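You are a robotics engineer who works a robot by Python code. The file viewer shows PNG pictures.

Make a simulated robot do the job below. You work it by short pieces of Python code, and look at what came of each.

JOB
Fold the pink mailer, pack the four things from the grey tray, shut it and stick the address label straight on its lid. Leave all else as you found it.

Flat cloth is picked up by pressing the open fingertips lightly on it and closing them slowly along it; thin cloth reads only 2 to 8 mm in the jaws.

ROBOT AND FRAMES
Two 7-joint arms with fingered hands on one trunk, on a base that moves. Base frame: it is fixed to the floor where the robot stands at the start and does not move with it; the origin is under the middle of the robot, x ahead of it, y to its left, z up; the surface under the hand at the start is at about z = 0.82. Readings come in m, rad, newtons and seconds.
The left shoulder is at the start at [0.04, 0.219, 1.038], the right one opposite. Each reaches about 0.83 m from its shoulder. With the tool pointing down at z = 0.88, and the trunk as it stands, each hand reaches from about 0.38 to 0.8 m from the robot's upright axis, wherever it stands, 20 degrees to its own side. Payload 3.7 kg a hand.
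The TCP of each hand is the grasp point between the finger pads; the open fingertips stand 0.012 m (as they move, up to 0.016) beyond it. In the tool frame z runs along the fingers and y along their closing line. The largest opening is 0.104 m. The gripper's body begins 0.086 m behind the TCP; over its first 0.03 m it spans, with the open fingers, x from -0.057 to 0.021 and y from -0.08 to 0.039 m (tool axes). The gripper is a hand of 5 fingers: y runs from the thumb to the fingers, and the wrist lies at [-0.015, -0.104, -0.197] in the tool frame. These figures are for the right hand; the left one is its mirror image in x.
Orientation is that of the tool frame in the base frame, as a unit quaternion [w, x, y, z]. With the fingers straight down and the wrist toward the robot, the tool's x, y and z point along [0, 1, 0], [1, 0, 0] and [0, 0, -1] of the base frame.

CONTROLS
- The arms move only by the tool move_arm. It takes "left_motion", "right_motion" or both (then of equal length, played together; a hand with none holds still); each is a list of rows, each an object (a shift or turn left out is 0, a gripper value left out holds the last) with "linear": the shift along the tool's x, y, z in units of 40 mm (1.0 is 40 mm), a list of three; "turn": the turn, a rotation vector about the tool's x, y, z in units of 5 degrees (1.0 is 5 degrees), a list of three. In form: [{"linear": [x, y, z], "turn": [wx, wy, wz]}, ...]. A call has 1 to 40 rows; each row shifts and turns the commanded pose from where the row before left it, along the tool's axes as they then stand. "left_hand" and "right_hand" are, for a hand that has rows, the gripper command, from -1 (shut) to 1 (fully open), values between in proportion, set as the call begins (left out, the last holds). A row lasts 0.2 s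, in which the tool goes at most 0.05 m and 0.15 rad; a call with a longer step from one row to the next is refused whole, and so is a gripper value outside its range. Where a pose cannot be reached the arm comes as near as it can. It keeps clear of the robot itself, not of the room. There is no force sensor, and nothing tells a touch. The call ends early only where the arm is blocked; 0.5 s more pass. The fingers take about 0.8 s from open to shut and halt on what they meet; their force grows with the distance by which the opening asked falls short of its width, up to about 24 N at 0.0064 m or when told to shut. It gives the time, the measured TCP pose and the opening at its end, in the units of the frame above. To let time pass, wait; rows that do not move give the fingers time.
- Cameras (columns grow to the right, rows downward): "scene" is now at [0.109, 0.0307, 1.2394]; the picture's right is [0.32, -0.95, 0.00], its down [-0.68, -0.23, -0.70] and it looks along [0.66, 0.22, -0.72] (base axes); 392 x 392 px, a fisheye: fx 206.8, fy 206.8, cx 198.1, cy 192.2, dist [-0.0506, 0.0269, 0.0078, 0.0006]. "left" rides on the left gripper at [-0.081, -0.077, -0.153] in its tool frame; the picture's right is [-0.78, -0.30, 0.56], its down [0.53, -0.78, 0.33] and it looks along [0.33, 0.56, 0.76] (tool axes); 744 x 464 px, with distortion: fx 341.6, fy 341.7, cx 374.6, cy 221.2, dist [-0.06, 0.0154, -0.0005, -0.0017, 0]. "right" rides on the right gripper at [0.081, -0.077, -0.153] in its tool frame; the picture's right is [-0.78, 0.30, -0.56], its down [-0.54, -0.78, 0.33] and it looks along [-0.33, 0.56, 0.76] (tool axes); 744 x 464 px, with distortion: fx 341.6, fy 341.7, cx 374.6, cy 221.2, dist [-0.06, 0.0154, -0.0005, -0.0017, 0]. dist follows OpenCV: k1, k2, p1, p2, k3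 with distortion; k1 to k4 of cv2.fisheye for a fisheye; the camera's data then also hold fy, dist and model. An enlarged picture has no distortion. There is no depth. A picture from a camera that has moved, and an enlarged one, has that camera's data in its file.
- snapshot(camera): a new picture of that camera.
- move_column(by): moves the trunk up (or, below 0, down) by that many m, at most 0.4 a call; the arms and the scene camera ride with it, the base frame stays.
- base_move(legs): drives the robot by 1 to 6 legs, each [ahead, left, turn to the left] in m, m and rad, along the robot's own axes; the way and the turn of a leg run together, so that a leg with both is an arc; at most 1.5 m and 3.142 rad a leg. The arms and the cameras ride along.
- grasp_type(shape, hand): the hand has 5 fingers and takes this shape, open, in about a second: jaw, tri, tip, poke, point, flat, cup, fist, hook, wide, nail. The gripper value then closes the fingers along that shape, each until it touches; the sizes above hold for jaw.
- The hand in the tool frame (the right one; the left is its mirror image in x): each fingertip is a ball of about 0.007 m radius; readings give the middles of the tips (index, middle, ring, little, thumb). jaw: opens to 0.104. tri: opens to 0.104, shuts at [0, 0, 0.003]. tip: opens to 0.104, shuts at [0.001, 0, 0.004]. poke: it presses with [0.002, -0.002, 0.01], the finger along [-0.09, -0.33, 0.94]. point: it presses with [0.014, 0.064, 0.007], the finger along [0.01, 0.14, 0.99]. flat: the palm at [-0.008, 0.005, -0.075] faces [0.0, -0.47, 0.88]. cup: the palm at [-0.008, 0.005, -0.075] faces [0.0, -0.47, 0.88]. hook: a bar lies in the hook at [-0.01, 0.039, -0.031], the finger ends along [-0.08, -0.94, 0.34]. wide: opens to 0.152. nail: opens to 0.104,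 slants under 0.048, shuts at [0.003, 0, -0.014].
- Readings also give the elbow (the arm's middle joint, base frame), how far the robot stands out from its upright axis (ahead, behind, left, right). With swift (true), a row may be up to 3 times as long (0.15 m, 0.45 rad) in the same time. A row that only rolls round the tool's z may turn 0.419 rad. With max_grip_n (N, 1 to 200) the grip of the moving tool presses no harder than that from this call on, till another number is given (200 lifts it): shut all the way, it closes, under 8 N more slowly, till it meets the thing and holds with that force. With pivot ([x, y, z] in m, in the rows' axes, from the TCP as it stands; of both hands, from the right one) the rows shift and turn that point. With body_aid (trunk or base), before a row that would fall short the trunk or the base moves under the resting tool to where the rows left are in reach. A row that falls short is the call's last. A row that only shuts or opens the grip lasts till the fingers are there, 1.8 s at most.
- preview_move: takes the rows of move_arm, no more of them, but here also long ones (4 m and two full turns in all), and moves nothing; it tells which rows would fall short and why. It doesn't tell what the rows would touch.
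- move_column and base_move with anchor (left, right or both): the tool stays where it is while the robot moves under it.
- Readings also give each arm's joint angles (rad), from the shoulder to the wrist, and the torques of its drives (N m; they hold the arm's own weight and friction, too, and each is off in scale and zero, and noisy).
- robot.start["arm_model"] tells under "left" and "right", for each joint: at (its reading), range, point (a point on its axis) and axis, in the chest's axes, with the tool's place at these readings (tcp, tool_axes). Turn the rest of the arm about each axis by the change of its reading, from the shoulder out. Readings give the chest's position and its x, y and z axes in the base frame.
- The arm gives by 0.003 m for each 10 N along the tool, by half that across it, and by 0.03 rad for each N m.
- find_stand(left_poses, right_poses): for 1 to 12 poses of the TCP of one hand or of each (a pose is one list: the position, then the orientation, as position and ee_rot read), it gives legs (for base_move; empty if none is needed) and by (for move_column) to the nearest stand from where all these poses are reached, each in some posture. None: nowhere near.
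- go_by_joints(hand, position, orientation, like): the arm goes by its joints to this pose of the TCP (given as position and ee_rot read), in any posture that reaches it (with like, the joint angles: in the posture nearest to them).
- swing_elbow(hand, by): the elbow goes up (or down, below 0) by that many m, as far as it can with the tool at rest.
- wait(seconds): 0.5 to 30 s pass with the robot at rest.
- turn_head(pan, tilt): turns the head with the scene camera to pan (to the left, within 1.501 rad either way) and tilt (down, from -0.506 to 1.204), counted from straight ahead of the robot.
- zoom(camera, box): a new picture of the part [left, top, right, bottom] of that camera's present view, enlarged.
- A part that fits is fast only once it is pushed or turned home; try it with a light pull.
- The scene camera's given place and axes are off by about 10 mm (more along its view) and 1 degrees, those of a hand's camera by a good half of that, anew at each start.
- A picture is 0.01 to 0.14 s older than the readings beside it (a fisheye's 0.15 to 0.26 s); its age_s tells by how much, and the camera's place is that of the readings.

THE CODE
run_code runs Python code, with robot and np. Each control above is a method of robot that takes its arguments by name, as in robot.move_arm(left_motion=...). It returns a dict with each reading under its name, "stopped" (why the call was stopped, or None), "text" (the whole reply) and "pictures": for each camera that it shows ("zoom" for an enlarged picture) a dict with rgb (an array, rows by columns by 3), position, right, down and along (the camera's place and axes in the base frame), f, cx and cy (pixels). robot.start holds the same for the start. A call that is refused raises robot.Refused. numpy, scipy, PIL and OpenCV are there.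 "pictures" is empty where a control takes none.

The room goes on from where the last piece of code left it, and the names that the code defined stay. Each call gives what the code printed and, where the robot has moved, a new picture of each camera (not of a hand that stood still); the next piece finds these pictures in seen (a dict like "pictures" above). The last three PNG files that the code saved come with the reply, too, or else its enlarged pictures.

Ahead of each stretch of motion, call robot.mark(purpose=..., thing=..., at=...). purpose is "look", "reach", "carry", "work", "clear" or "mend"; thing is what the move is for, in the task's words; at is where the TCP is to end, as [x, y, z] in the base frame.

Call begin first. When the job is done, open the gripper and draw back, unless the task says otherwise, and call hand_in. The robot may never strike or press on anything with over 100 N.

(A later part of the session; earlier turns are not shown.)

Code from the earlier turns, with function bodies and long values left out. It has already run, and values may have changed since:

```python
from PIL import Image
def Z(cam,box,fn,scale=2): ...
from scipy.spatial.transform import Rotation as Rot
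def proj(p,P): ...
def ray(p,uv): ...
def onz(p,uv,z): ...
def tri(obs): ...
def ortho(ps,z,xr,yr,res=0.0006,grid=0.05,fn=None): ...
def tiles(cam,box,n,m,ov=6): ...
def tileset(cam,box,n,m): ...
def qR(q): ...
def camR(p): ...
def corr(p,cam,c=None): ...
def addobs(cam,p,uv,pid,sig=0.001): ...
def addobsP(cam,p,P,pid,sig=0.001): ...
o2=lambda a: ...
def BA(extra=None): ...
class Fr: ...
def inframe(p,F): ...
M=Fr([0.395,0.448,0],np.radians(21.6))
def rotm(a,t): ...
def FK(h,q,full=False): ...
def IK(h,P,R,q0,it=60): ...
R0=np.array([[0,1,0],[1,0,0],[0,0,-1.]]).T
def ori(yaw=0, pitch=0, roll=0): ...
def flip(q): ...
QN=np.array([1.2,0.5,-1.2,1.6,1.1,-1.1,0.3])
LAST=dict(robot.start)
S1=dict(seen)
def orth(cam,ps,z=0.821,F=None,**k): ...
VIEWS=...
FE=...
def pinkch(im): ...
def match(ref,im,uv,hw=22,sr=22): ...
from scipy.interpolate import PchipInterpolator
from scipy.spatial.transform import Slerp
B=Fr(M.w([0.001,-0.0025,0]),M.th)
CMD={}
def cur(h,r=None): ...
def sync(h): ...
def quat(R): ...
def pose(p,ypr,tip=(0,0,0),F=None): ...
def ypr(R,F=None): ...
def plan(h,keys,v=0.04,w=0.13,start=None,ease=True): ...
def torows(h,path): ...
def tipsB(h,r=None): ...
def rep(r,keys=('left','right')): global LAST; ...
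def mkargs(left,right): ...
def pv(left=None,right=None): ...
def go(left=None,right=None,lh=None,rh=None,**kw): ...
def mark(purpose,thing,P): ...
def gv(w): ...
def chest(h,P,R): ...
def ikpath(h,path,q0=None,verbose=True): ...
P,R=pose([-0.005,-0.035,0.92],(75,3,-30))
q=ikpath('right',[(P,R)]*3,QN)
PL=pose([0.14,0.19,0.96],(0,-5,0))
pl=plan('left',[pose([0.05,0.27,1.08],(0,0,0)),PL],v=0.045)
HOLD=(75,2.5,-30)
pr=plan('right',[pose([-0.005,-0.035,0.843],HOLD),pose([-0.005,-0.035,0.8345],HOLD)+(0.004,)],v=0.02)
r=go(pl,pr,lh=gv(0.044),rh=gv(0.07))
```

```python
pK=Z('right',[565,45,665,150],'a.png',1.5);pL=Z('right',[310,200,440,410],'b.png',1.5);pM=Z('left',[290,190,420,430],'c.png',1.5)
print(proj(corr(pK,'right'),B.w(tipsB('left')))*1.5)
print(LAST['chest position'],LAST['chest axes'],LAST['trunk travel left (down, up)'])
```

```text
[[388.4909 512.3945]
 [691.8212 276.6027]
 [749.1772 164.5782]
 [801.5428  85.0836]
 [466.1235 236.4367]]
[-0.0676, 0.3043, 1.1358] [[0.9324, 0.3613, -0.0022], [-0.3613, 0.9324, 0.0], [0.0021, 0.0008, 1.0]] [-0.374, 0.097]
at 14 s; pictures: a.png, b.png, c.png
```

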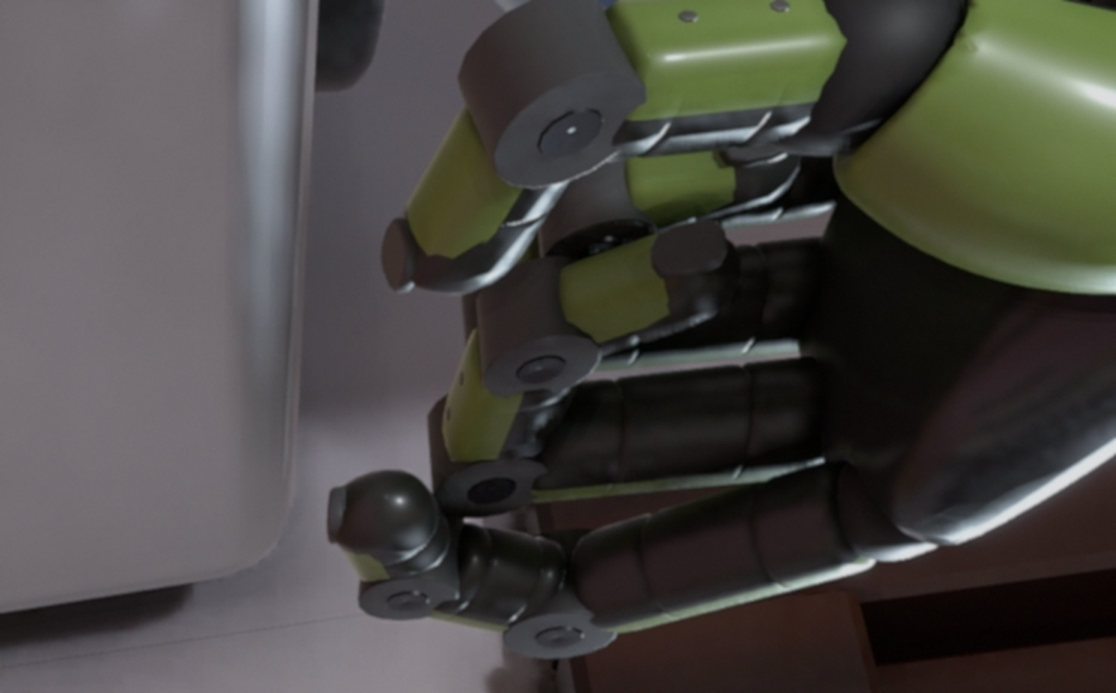

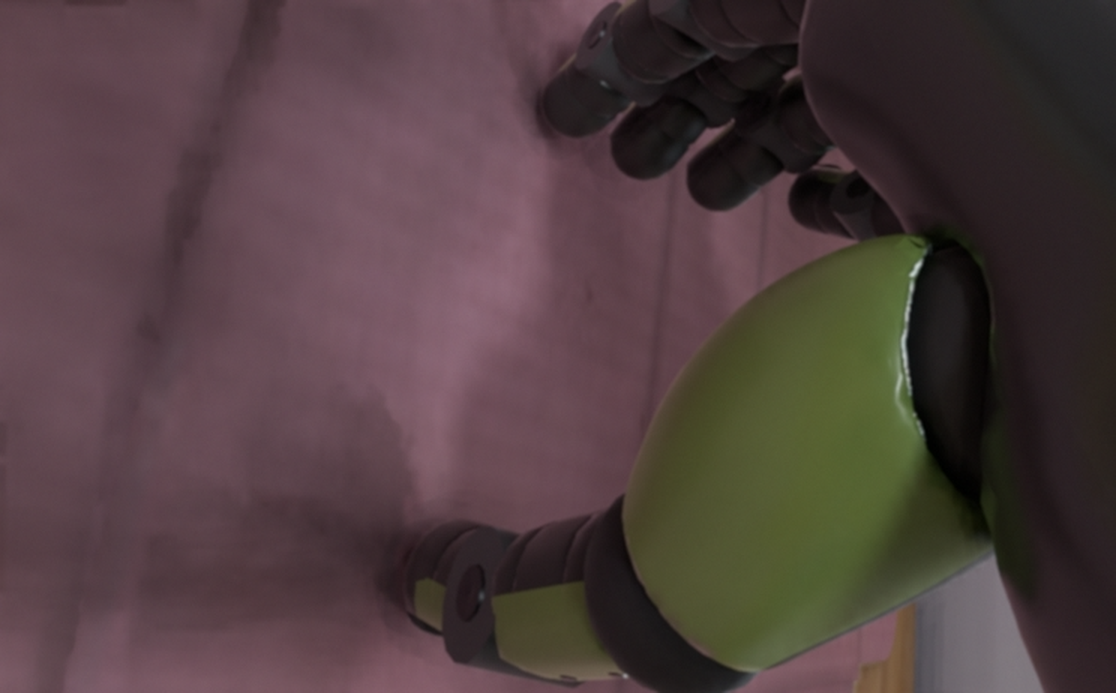

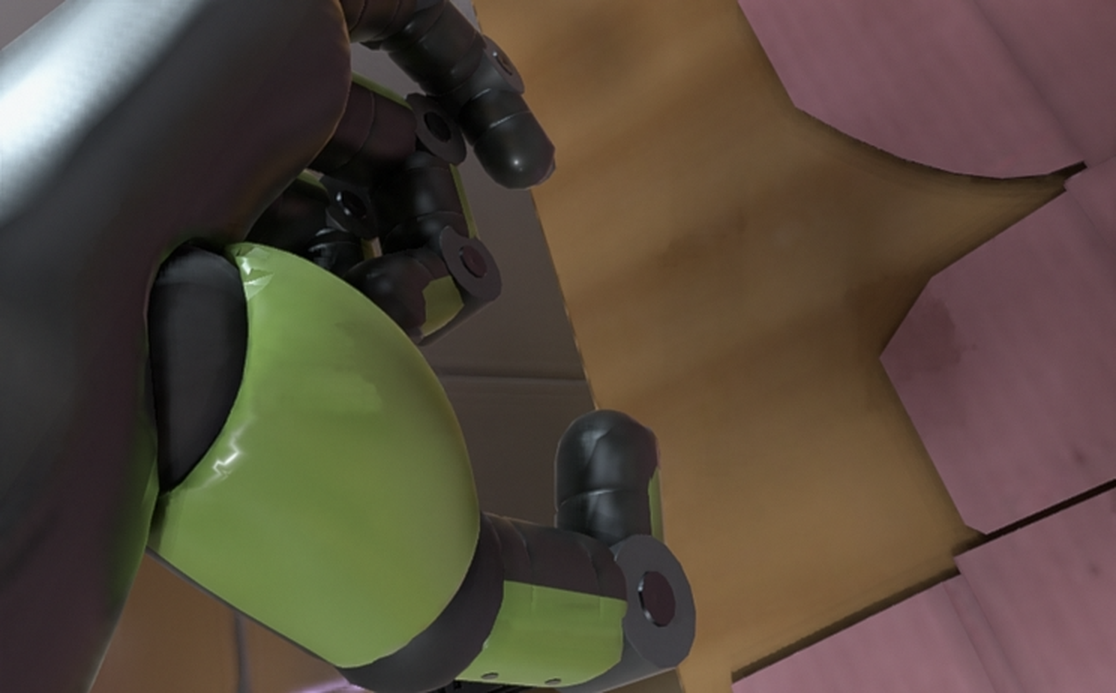

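```python
def tri2(pa,ca,ua,pb,cb,ub,sa=1.5,sb=1.5): return tri([(corr(pa,ca),np.array(ua)/sa),(corr(pb,cb),np.array(ub)/sb)])
P,R=cur('left')
for n,a,b in[('idx ball',(385,515),(521,158)),('idx nail',(337,505),(551,170)),('idx DIP',(407,600),(505,60)),('th ball',(460,240),(606,457)),('th IP',(570,130),(657,598)),('th nail',(403,288),(650,432)),('mid DIP',(540,370),(474,259)),('mid PIP',(492,490),(436,124))]:
    X,e=tri2(pK,'right',a,pM,'left',b);print(n,R.T@(X-P),np.round(e,4))
```

```text
idx ball [-0.0016  0.0285 -0.0136] [0.0001 0.0001]
idx nail [-0.0019  0.0262 -0.0065] [0.0013 0.0013]
idx DIP [-0.0072  0.046  -0.0187] [0.0007 0.0007]
th ball [-0.0007 -0.0298 -0.0142] [0.0001 0.0001]
th IP [-0.0066 -0.0524 -0.0217] [0.0001 0.0001]
th nail [-0.0059 -0.0276 -0.0073] [0.0001 0.0001]
mid DIP [ 0.003   0.0045 -0.0303] [0.0002 0.0002]
mid PIP [ 0.0045  0.0341 -0.0296] [0.0005 0.0005]
at 14 s; pictures: none, as the robot has not moved
```

```python
pr=plan('right',[pose([-0.005,-0.035,0.8315],HOLD)],v=0.002)
mark('work','pink mailer floor',pr[-1][0])
r=go(None,pr);print(r['right_fingertips']);print(tipsB('right'))
```

```text
t 14.9 stopped None
  right [-0.0052 -0.0342  0.8355] [ 75.    2.3 -30.2] w 0.0699 jaw err mm [-0.2  0.8  4. ] rot [-0.3 -0.1 -0.1] 
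    q [1.009, 0.761, -1.332, 2.026, 0.689, -0.866, -0.115] tq [9.42, 2.39, 4.84, 1.35, 0.26, 0.26, 0.19]
[[0.0043, 0.0423, 0.0043], [-0.0106, 0.0422, 0.0038], [-0.0273, 0.0431, -0.0004], [-0.0437, 0.0436, -0.0122], [-0.0009, -0.0435, 0.0036]]
[[ 0.0043  0.0072  0.8313]
 [ 0.0164  0.0035  0.8392]
 [ 0.0284  0.0007  0.8513]
 [ 0.0363 -0.0016  0.8697]
 [-0.014  -0.0768  0.8311]]
at 15 s; pictures: scene
```

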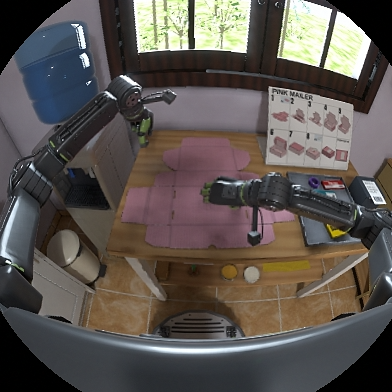

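```python
NI=np.array([-0.001,0.024,-0.0062]);NT=np.array([-0.0005,-0.025,-0.0062])
pr=plan('right',[pose([-0.06,0.005,0.8315],HOLD)],v=0.012)
pl=plan('left',[pose([0.228,0.183,0.86],(15,-6,0),NI)],v=0.025)
pv(pl,pr)
mark('work','pink mailer',pr[-1][0])
r=go(pl,pr);print(tipsB('right'));print(tipsB('left'))
T=tiles('scene',[115,130,305,265],3,3,6)
ortho([inframe(corr(p,'scene'),B) for p in [seen['scene']]*0+T],0.824,(-0.25,0.40),(-0.32,0.36),0.0006,fn='a.png')
```

```text
every row is in reach
left fingertips at the last pose, as now bent (base frame): [[0.544, 0.702, 0.868], [0.515, 0.693, 0.904], [0.503, 0.705, 0.913], [0.496, 0.714, 0.92], [0.497, 0.668, 0.875]]
right fingertips at the last pose, as now bent (base frame): [[0.332, 0.47, 0.827], [0.346, 0.472, 0.835], [0.358, 0.473, 0.847], [0.365, 0.474, 0.865], [0.346, 0.386, 0.827]]
t 17.4 stopped None
  left [0.2014 0.1773 0.8568] [15.2 -6.3  0.2] w 0.044 nail err mm [-2.7 -0.3  0.5] rot [0.1 0.3 0.2] 
    q [1.283, 0.23, -1.15, 0.855, 0.726, -1.279, 0.867] tq [17.32, 1.37, 4.55, 3.14, -0.52, 0.26, -0.1]
  right [-0.056   0.0038  0.8355] [ 75.    2.3 -30.6] w 0.0688 jaw err mm [ 4.  -1.2  4. ] rot [-0.4 -0.5 -0.1] 
    q [0.929, 0.677, -1.333, 2.18, 0.496, -1.044, 0.044] tq [6.51, -0.27, 2.73, 3.19, 1.32, 0.67, 0.56]
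[[-0.048   0.0454  0.8304]
 [-0.0344  0.0416  0.8393]
 [-0.0224  0.0388  0.8514]
 [-0.0153  0.036   0.8695]
 [-0.0647 -0.0387  0.8312]]
[[0.2307 0.1841 0.8677]
 [0.2003 0.1868 0.9047]
 [0.1933 0.201  0.9128]
 [0.1895 0.2122 0.9202]
 [0.1745 0.1694 0.8749]]
at 17 s; pictures: scene, right, left, a.png
```

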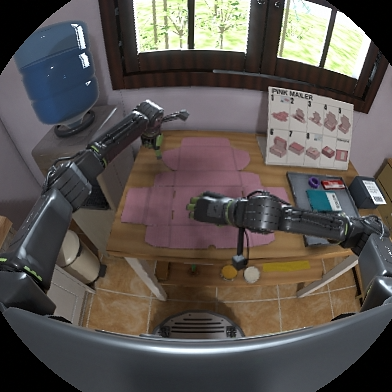

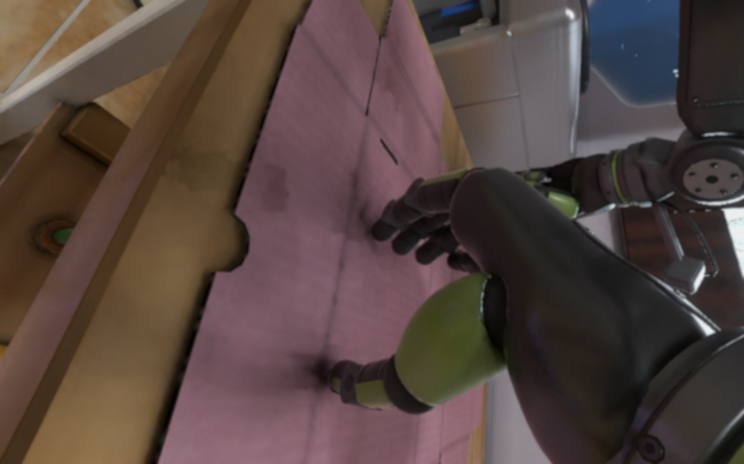

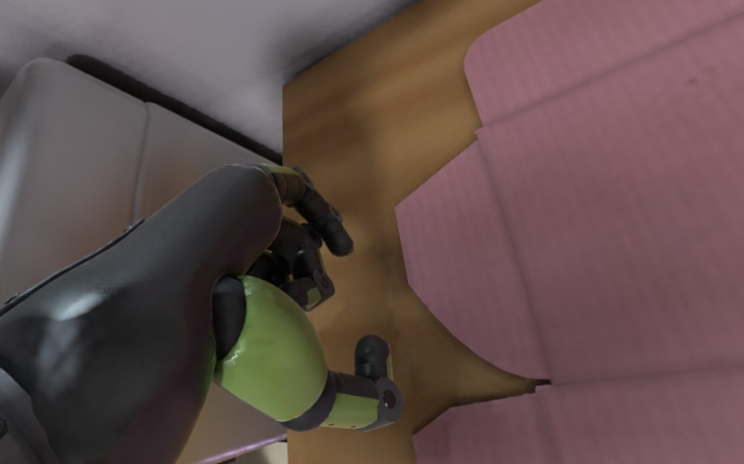

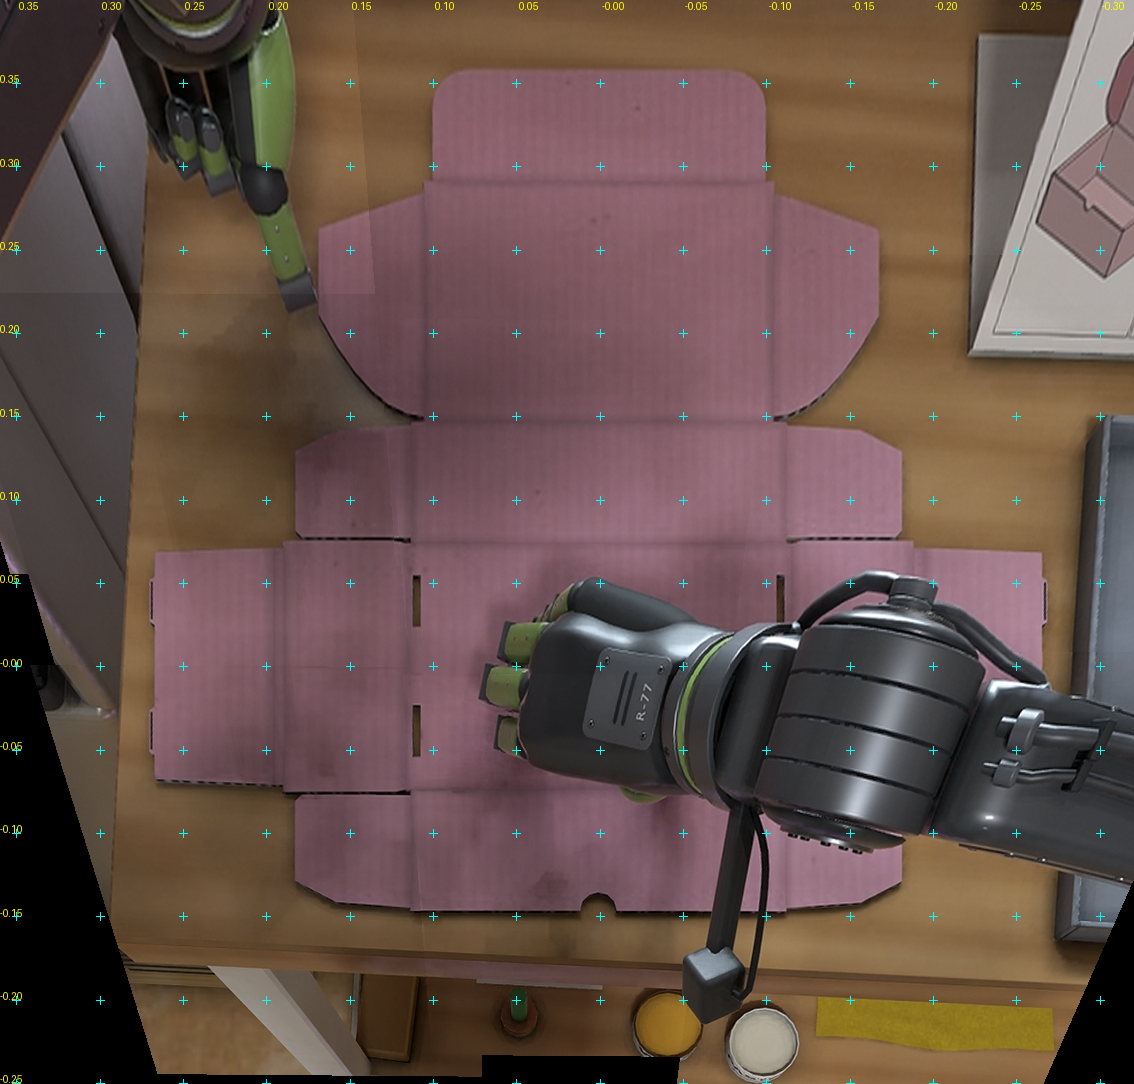

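```python
pr=plan('right',[pose([-0.057,0.003,0.843],HOLD)],v=0.008)
mark('mend','pink mailer floor',pr[-1][0])
r=go(None,pr)
mark('reach','pink mailer lid',B.w([0.25,0.177,0.857]))
r=robot.base_move(legs=[[0.05,0.0,0.0]]);LAST=r;sync('left');sync('right');rep(r);print(B.l(r['chest position']),r['robot x, y, heading'])
LH=(15,-6,0)
k=[pose([0.283,0.143,0.835],LH,NI),pose([0.283,0.143,0.8205],LH,NI)]
ikpath('left',k);pv(plan('left',k))
```

```text
t 18.3 stopped None
  right [-0.0563  0.0011  0.8428] [ 75.2   2.3 -29.9] w 0.0674 jaw err mm [ 0.7 -1.9 -0.2] rot [-0.1  0.2  0.2] 
    q [0.948, 0.684, -1.323, 2.185, 0.531, -1.049, 0.038] tq [10.68, 1.5, 6.83, 3.84, -0.41, 0.97, 0.22]
t 19.9 stopped None
  left [0.2514 0.1771 0.8568] [15.2 -6.   0. ] w 0.044 nail err mm [0. 0. 0.] rot [0. 0. 0.] 
    q [1.281, 0.236, -1.152, 0.867, 0.723, -1.279, 0.873] tq [17.18, 1.5, 4.42, 3.0, -0.61, 0.25, -0.08]
  right [-0.0066  0.0018  0.843 ] [ 75.2   2.3 -29.9] w 0.0677 jaw err mm [0. 0. 0.] rot [0. 0. 0.] 
    q [0.946, 0.684, -1.323, 2.187, 0.531, -1.049, 0.04] tq [10.52, 1.43, 6.91, 3.94, -0.41, 0.72, 0.23]
[-0.433   0.0385  1.1346] [-0.0259, 0.324, 0.365]
left 0.49(j2) 0.48(j2)
every row is in reach
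left fingertips at the last pose, as now bent (base frame): [[0.612, 0.686, 0.828], [0.582, 0.676, 0.864], [0.571, 0.688, 0.872], [0.564, 0.697, 0.879], [0.565, 0.651, 0.835]]
at 20 s; pictures: scene, right, left
```

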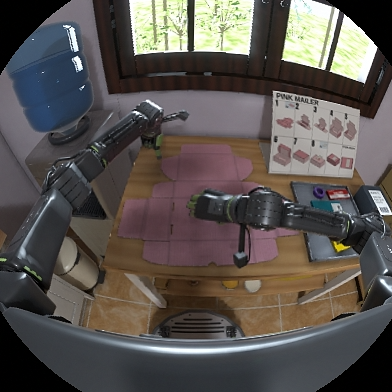

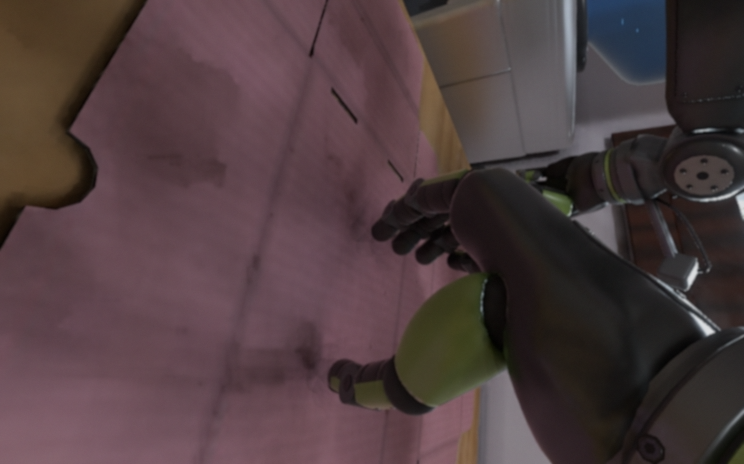

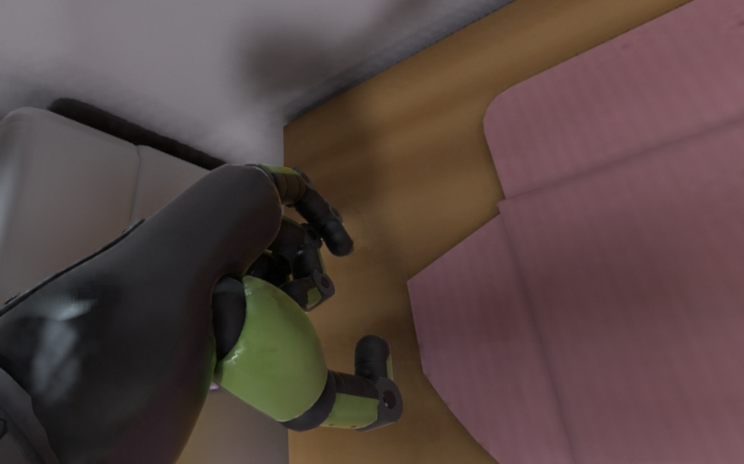

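```python
pr=plan('right',[pose([-0.003,0.0,0.8315],HOLD)],v=0.004)
pl=plan('left',[pose([0.283,0.137,0.835],LH,NI),pose([0.284,0.134,0.8205],LH,NI)+(0.005,)],v=0.02)
mark('reach','pink mailer lid',pl[-1][0])
r=go(pl,pr);print(tipsB('right')[[0,4]]);print(tipsB('left')[[0,4]])
p=Z('left',[290,190,420,300],'a.png',1.5)
ortho([inframe(corr(p,'left'),B) for p in [seen['left'],p]],0.824,(0.2,0.36),(0.05,0.22),0.0002,grid=0.01,fn='b.png')
```

```text
t 21.8 stopped None
  left [0.259  0.1282 0.816 ] [15.2 -6.   0. ] w 0.044 nail err mm [-1.  -0.4 -0.8] rot [0.  0.1 0.2] 
    q [1.267, 0.033, -1.164, 0.583, 0.675, -1.15, 0.864] tq [17.63, 0.8, 2.97, 3.11, -0.57, 0.36, -0.12]
  right [-0.004   0.0017  0.837 ] [ 75.1   2.4 -30.1] w 0.075 jaw err mm [-1.   1.7  5.5] rot [-0.2 -0.1  0.1] 
    q [0.934, 0.681, -1.328, 2.164, 0.52, -1.028, 0.03] tq [8.91, 1.8, 4.4, 0.92, 0.08, 0.06, 0.23]
[[ 0.0045  0.0435  0.8315]
 [-0.0116 -0.041   0.8329]]
[[0.2883 0.135  0.827 ]
 [0.2321 0.1203 0.834 ]]
at 22 s; pictures: scene, right, left, a.png, b.png
```

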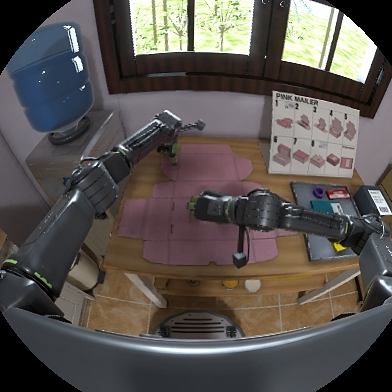

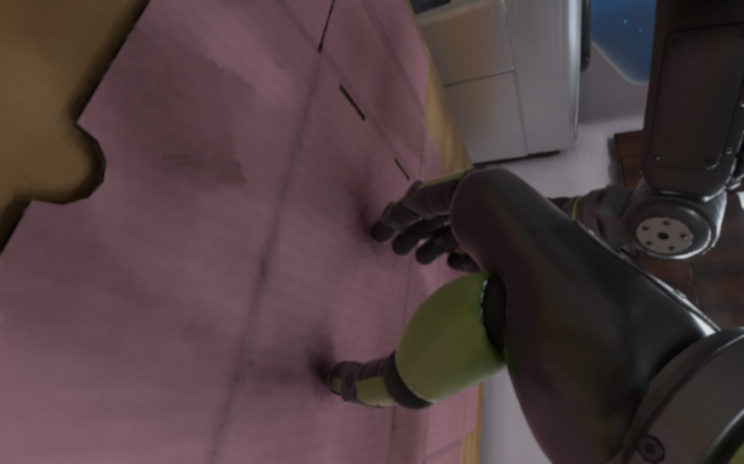

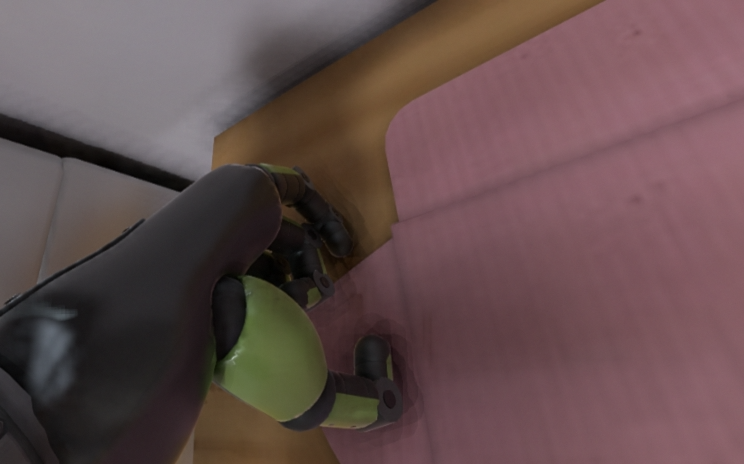

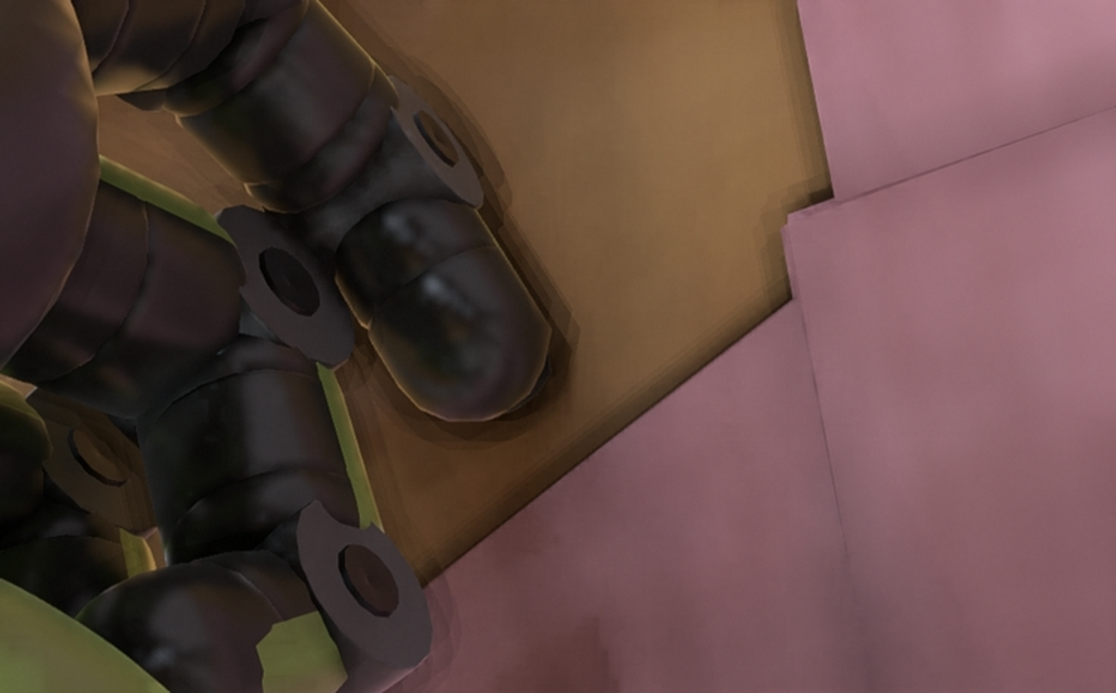

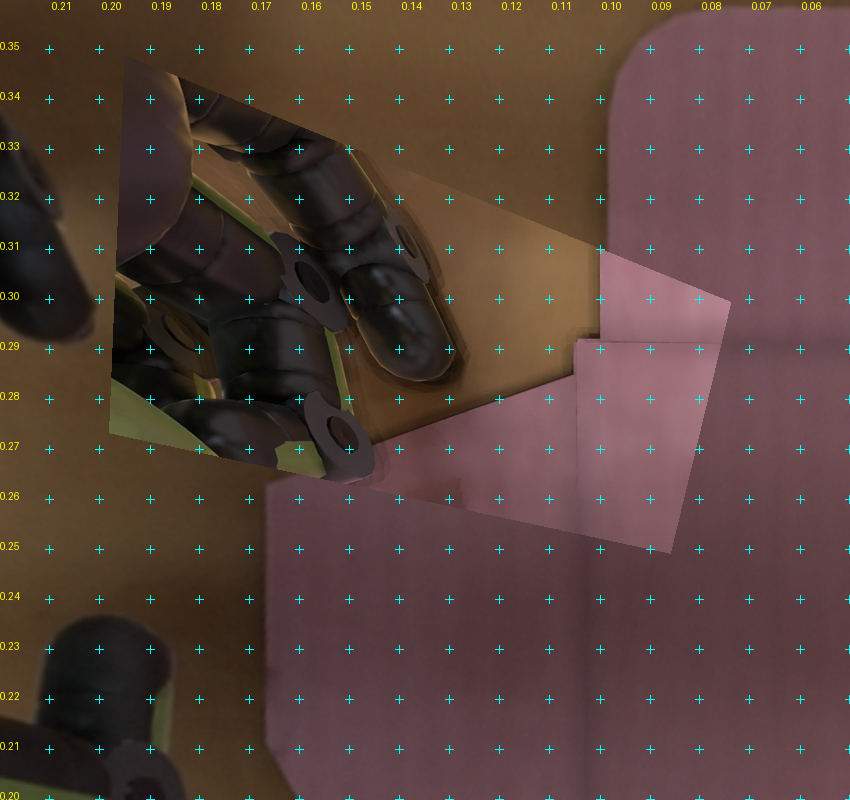

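```python
dv=np.array([-0.966,-0.259,0]);n0=np.array([0.284,0.134,0.8192])
pl=plan('left',[pose(n0+dv*0.002,LH,NI),pose(n0+dv*0.012,LH,NI)],v=0.003)
mark('work','pink mailer lid',pl[-1][0])
r=go(pl);print(tipsB('left')[[0,4]],r['left_fingertips'][0])
p=Z('left',[290,190,420,300],'a.png',1.5)
```

```text
t 23.5 stopped None
  left [0.2481 0.1248 0.8168] [15.1 -5.9  0.1] w 0.0459 nail err mm [-0.4 -0.7  1.3] rot [ 0.1 -0.   0.1] 
    q [1.241, 0.086, -1.171, 0.721, 0.653, -1.204, 0.925] tq [15.33, -0.11, 3.06, 2.78, 0.05, -0.46, -0.27]
[[0.2798 0.1327 0.8267]
 [0.2211 0.1169 0.8347]] [-0.0006, 0.0315, -0.0132]
at 23 s; pictures: scene, left, a.png
```

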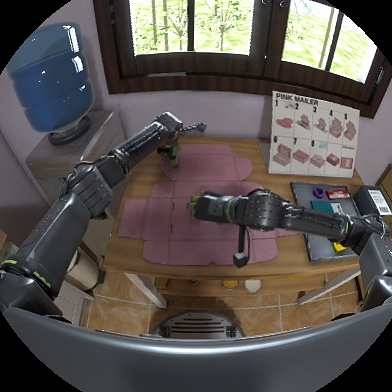

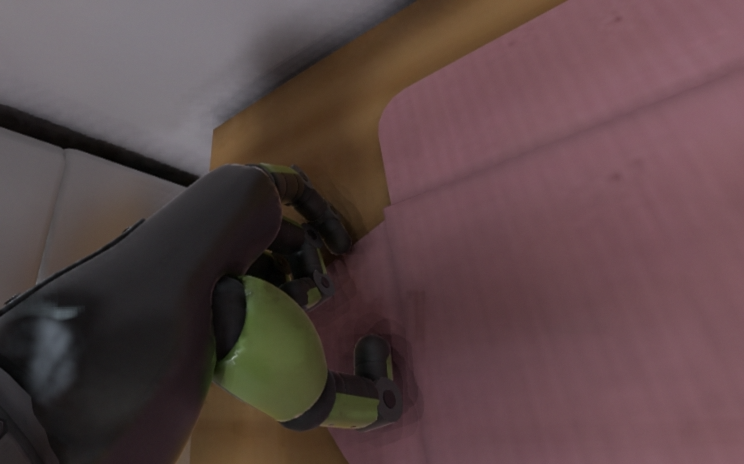

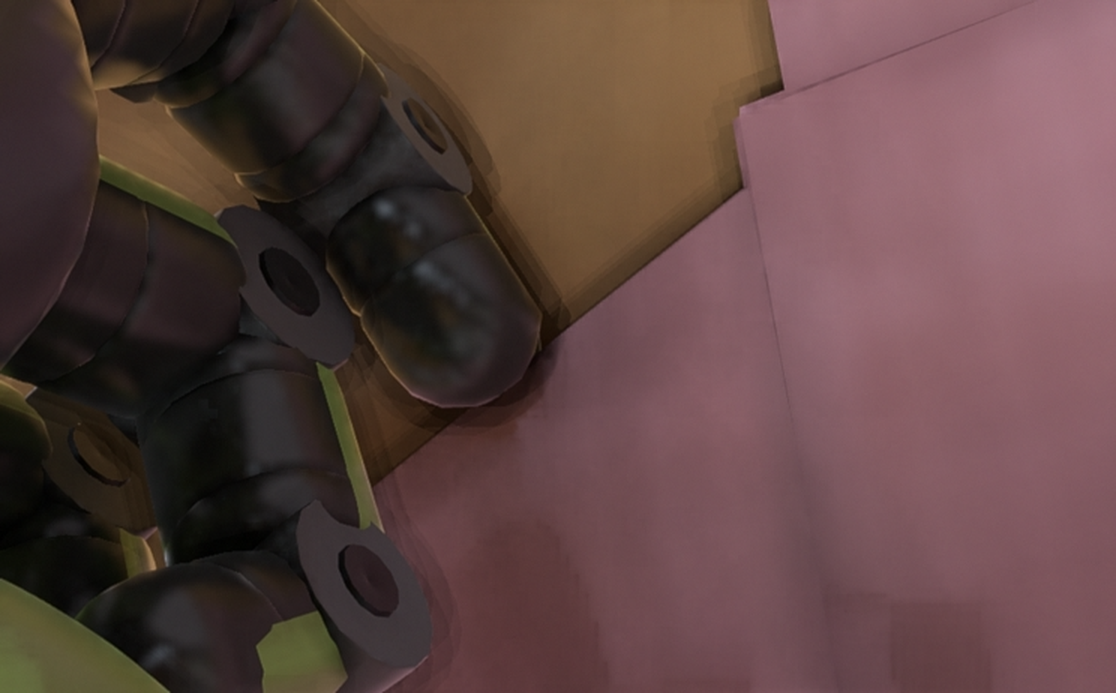

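```python
n1=n0+dv*0.012
pl=plan('left',[pose(n1+dv*0.001+[0,0,0.004],LH,NI),pose(n1+dv*0.003+[0,0,0.022],LH,NI)],v=0.004)
mark('work','pink mailer lid',pl[-1][0])
r=go(pl);print(tipsB('left')[[0,4]],r['left_fingertips'][0])
p=Z('left',[290,190,420,300],'a.png',1.5);Z('scene',[120,125,270,225],'b.png',2.5);
```

```text
t 25.8 stopped None
  left [0.2453 0.1233 0.8352] [15.2 -6.1  0.2] w 0.0435 nail err mm [-0.3 -1.4 -2.3] rot [0.1 0.1 0.2] 
    q [1.257, 0.106, -1.157, 0.784, 0.658, -1.264, 0.934] tq [17.92, 0.27, 3.9, 2.87, -0.52, 0.41, -0.18]
[[0.2751 0.1311 0.8464]
 [0.2184 0.1154 0.8532]] [-0.0003, 0.0295, -0.0144]
at 26 s; pictures: scene, right, left, a.png, b.png
```

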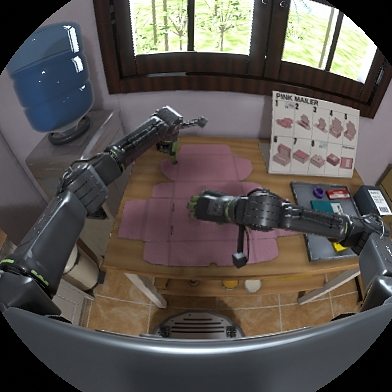

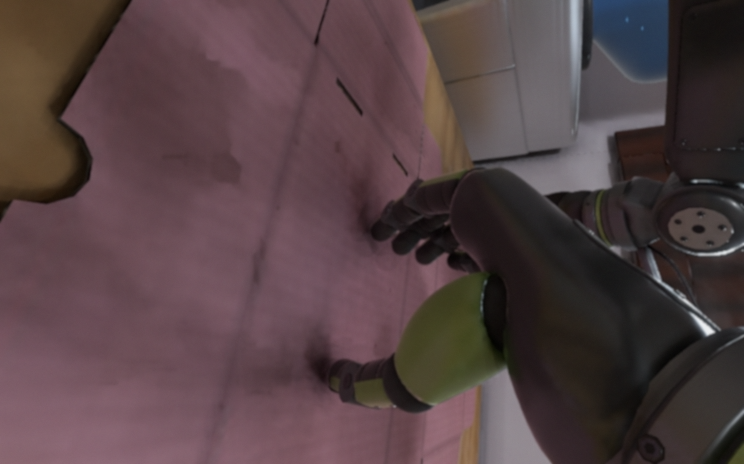

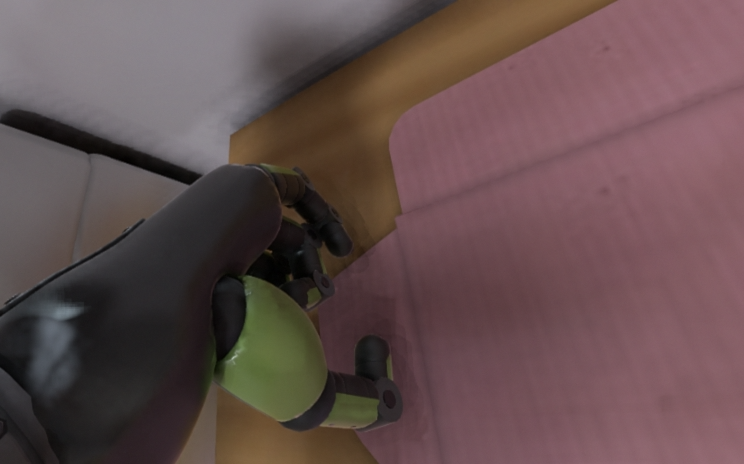

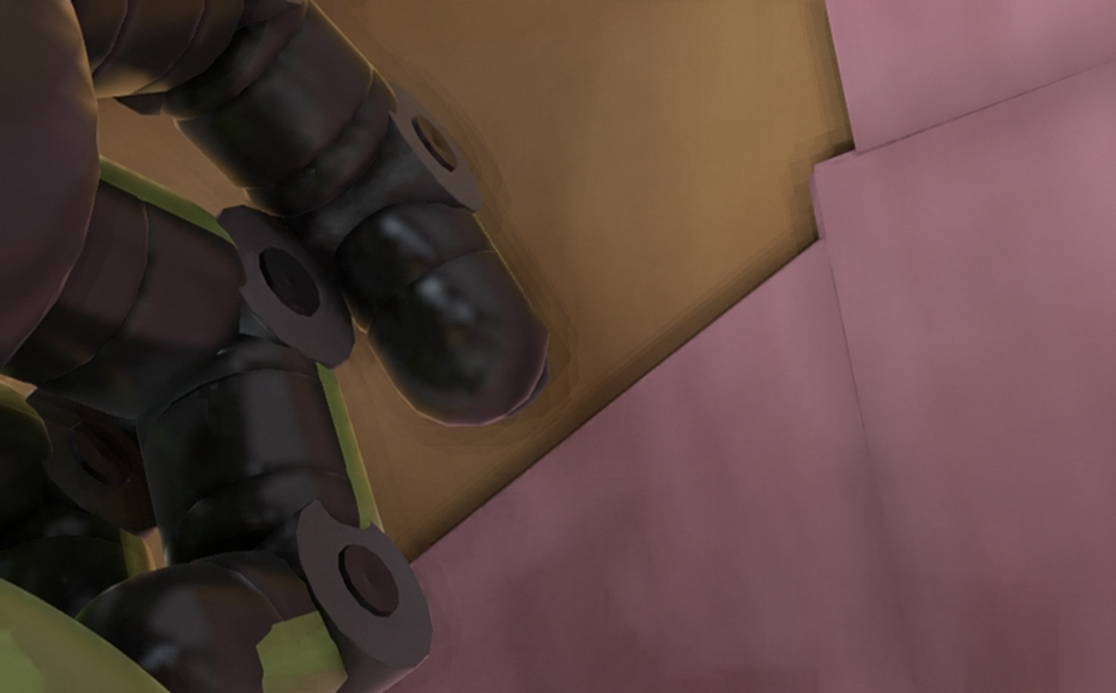

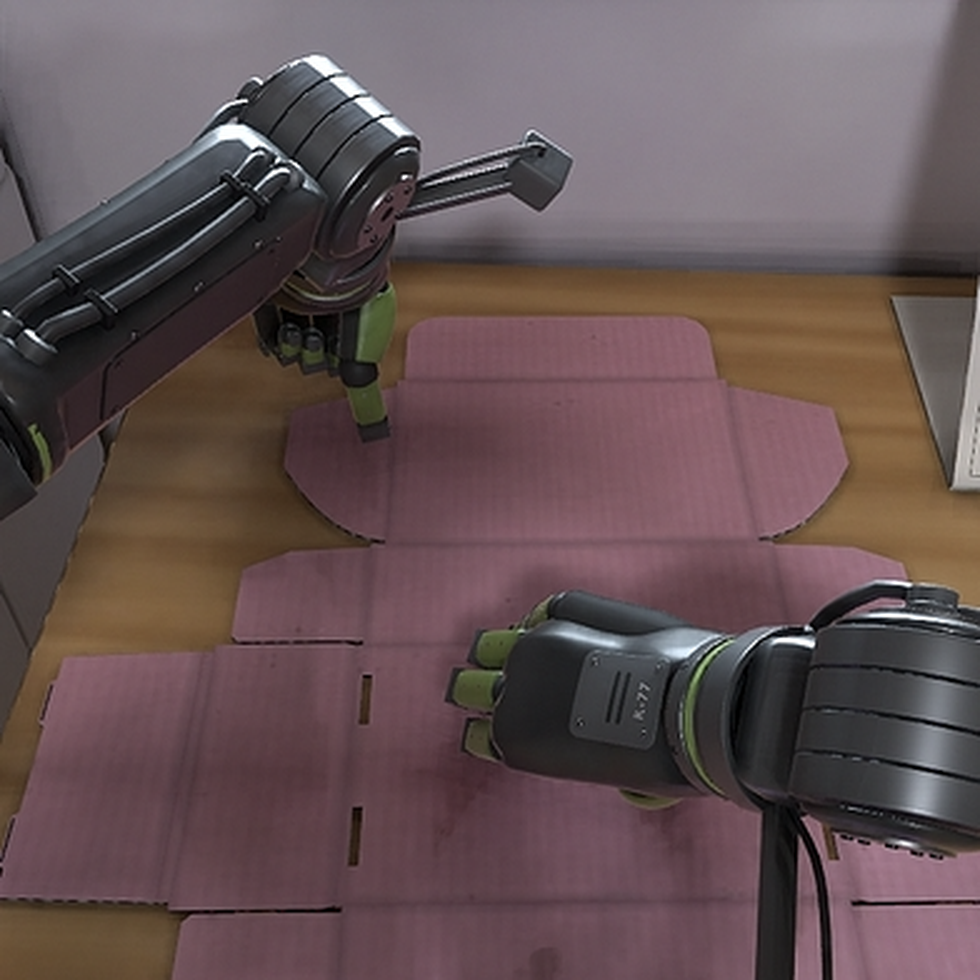

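```python
def stiles(box=(110,130,300,275),n=3,m=3): return tiles('scene',list(box),n,m,6)
def oB(cam,ps,z=0.824,xr=(-0.22,0.42),yr=(-0.34,0.34),res=0.0005,F=None,**k): return ortho([inframe(corr(p,cam),F or B) for p in ps],z,xr,yr,res,**k)
B0=Fr(B.o,B.th)
REF=pinkch(np.array(oB('scene',VIEWS['s1'][1],grid=None)))
def fit2d(a,b):
    a=np.array(a);b=np.array(b);ca,cb=a.mean(0),b.mean(0);A=a-ca;Bb=b-cb
    th=np.arctan2((A[:,0]*Bb[:,1]-A[:,1]*Bb[:,0]).sum(),(A*Bb).sum());R=np.array([[np.cos(th),-np.sin(th)],[np.sin(th),np.cos(th)]]);t=cb-R@ca
    return th,t,np.linalg.norm(a@R.T+t-b,axis=1)
def findbox(keys,T=None,sr=30):
    T=T or stiles();im=pinkch(np.array(oB('scene',T,grid=None,fn=None)));a=[];b=[];ks=[]
    for k in keys:
        uv=(FE[k][0]-5,FE[k][1]+2);m,sc=match(REF,im,uv,40 if k[1]=='s' else 24,sr)
        if m is not None and sc>0.8: a.append([0.42-uv[1]*.0005,0.34-uv[0]*.0005]);b.append([0.42-m[1]*.0005,0.34-m[0]*.0005]);ks.append(k)
    th,t,e=fit2d(a,b);print('shift mm',t*1000,'deg',np.degrees(th),dict(zip(ks,np.round(e*1000,1).tolist())))
    return Fr(B.w([t[0],t[1],0]),B.th+th)
Bn=findbox(['Ls1','Ls2','LinR','LinF','Rdf','Ltk','Rtk','LeB','LeF','LoR','LoF','notch','Rlid','ReF'])
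pN=Z('right',[300,330,400,420],'a.png',1.5)
```

```text
shift mm [-1.4435 -0.0224] deg 0.5752372146374164 {'Ls1': 0.2, 'Ls2': 0.1, 'LinR': 0.2, 'LinF': 0.3, 'Rdf': 0.1, 'Ltk': 0.5, 'Rtk': 0.1, 'LeB': 0.2, 'LeF': 0.2, 'LoR': 0.1, 'LoF': 0.1, 'notch': 0.2, 'Rlid': 0.4, 'ReF': 0.2}
at 26 s; pictures: a.png
```

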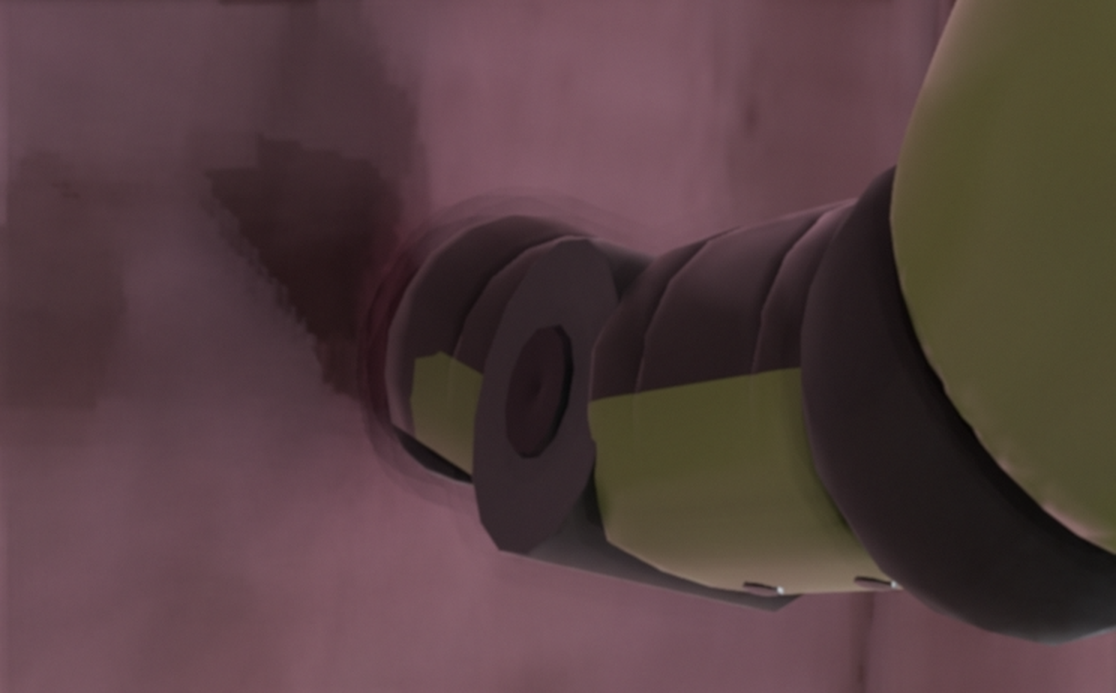

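```python
B=Bn
Image.fromarray(S1['scene']['rgb'][0:300,0:150]).resize((600,1200),Image.LANCZOS).save('a.png')
for n,a,b in[('top front right',(74,169),(415,236)),('top back right',(122,106),(358,88)),('floor front right',(116,262),(540,318))]:
    X,e=tri([(corr(S1['scene'],'scene'),a),(corr(S1['left'],'left'),b)]);print(n,B0.l(X),e)
oB('scene',VIEWS['s1'][1],z=0.820,xr=(-0.25,0.45),yr=(-0.36,0.4),res=0.0007,F=B0,fn='b.png')
```

```text
top front right [0.0822 0.415  0.947 ] [0.03866532374972683, 0.038665323749726935]
top back right [0.4302 0.368  0.9631] [0.00032427218278809414, 0.00032427218278785545]
floor front right [-0.0118  0.3868  0.4634] [0.056372210294504364, 0.056372210294504385]
at 26 s; pictures: a.png, b.png
```

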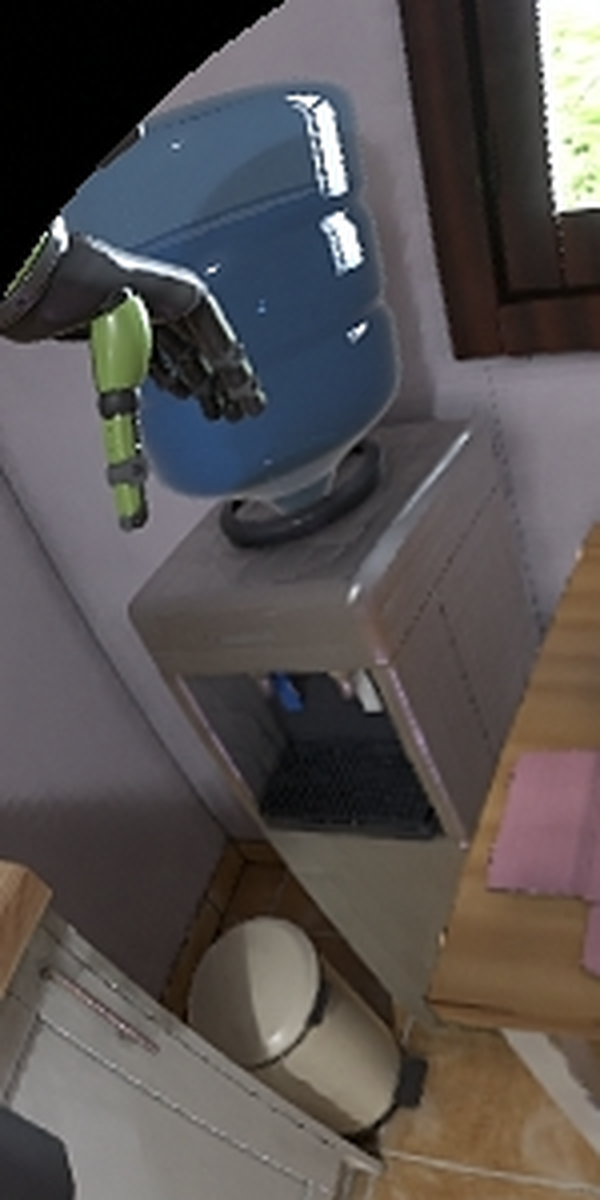

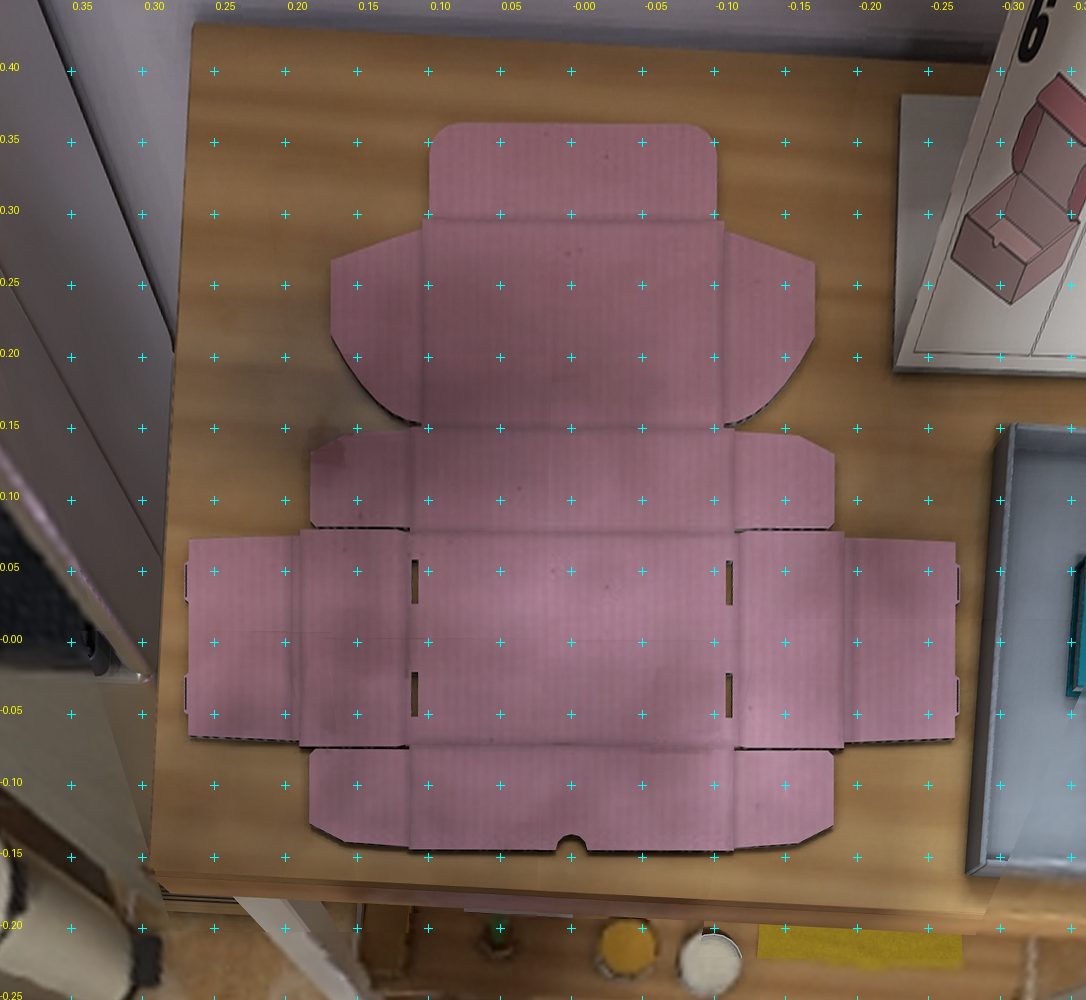

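```python
cs,cl=corr(S1['scene'],'scene'),corr(S1['left'],'left')
for n,a,b in[('top front right',(89,149),(415,236)),('recess top',(95.5,165),(443,252)),('recess bottom',(116,211),(491,286))]:
    X,e=tri([(cs,a),(cl,b)]);print(n,B0.l(X),e)
# bottle silhouette tangents (horizontal bearings)
for nm,p,uvs in[('scene',cs,[(100,92),(96,60),(36,105)]),('left',cl,[(330,135),(300,85),(215,8)])]:
    for uv in uvs: print(nm,B0.l(p['position']),B0.R.T@ray(p,uv))
print('elbow',B0.l(LAST['left_elbow']))
```

```text
top front right [0.1043 0.387  0.9719] [0.0013275353691474298, 0.0013275353691473558]
recess top [0.0944 0.3795 0.911 ] [0.0012693789929170156, 0.001269378992916952]
recess bottom [0.1057 0.3901 0.6359] [0.002013992722483766, 0.002013992722483858]
scene [-0.38    0.0453  1.3209] [ 0.8528  0.4351 -0.2888]
scene [-0.38    0.0453  1.3209] [ 0.8879  0.4392 -0.1371]
scene [-0.38    0.0453  1.3209] [ 0.6918  0.6856 -0.2268]
left [-0.1075  0.2766  1.3311] [ 0.7669  0.278  -0.5784]
left [-0.1075  0.2766  1.3311] [ 0.854   0.2505 -0.456 ]
left [-0.1075  0.2766  1.3311] [ 0.939   0.268  -0.2155]
elbow [-0.0929  0.27    1.0446]
at 26 s; pictures: none, as the robot has not moved
```

```python
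TH=np.array([-0.0005,-0.043,0.003])   # thumb ball, jaw at 0.07
RP=(75,8,-5)
pr=plan('right',[pose([0.0,-0.005,0.85],HOLD),pose([0.07,-0.17,0.862],RP,TH),pose([0.088,-0.194,0.845],RP,TH),pose([0.088,-0.194,0.8280],RP,TH)+(0.007,)],v=0.03)
pl=plan('left',[pose([0.255,0.13,0.858],(10,0,0))],v=0.015)
pv(pl,pr)
mark('mend','pink mailer',pr[-1][0])
r=go(pl,pr);print(tipsB('right')[[0,1,4]])
r=robot.grasp_type(shape='hook',hand='left');rep(r,['left']);print(r['left_fingertips']);print(tipsB('left'))
```

```text
every row is in reach
left fingertips at the last pose, as now bent (base frame): [[0.607, 0.676, 0.872], [0.574, 0.667, 0.905], [0.563, 0.679, 0.913], [0.556, 0.688, 0.92], [0.557, 0.644, 0.873]]
right fingertips at the last pose, as now bent (base frame): [[0.532, 0.382, 0.838], [0.549, 0.384, 0.839], [0.565, 0.386, 0.845], [0.58, 0.386, 0.859], [0.549, 0.299, 0.828]]
t 28.3 stopped None
  left [0.2544 0.128  0.8573] [ 9.9 -0.2  0. ] w 0.0435 nail err mm [-0.6 -2.  -0.7] rot [ 0.   0.2 -0.1] 
    q [1.248, 0.197, -1.168, 0.958, 0.609, -1.239, 0.934] tq [17.33, 0.15, 4.83, 2.76, -0.63, 0.4, -0.16]
  right [ 0.0985 -0.1542  0.8381] [74.7  8.1 -4.9] w 0.0733 jaw err mm [ 0.3 -1.1  1.2] rot [ 0.1  0.1 -0.3] 
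    q [1.054, 0.852, -1.143, 1.457, 1.815, -0.974, -0.997] tq [13.31, 2.33, 6.24, 2.13, 0.58, 0.62, 0.09]
[[ 0.1043 -0.1122  0.8396]
 [ 0.1201 -0.1163  0.8412]
 [ 0.0891 -0.1959  0.829 ]]
t 29.9 stopped None
  left [0.2545 0.128  0.8572] [ 9.9 -0.1  0.2] w 0.0402 hook err mm [-0.5 -2.  -0.8] rot [ 0.2  0.1 -0.1] 
    q [1.248, 0.197, -1.168, 0.956, 0.609, -1.239, 0.934] tq [17.5, 0.22, 4.86, 2.84, -0.64, 0.47, -0.16]
[[-0.0084, 0.0353, -0.0151], [0.0099, 0.039, -0.0078], [0.0282, 0.032, -0.0153], [0.0469, 0.0232, -0.0288], [-0.0497, 0.0484, -0.0423]]
[[0.2908 0.1258 0.8722]
 [0.2913 0.1445 0.865 ]
 [0.2812 0.1613 0.8725]
 [0.2694 0.1781 0.8861]
 [0.3109 0.0873 0.8992]]
at 30 s; pictures: scene, right, left
```

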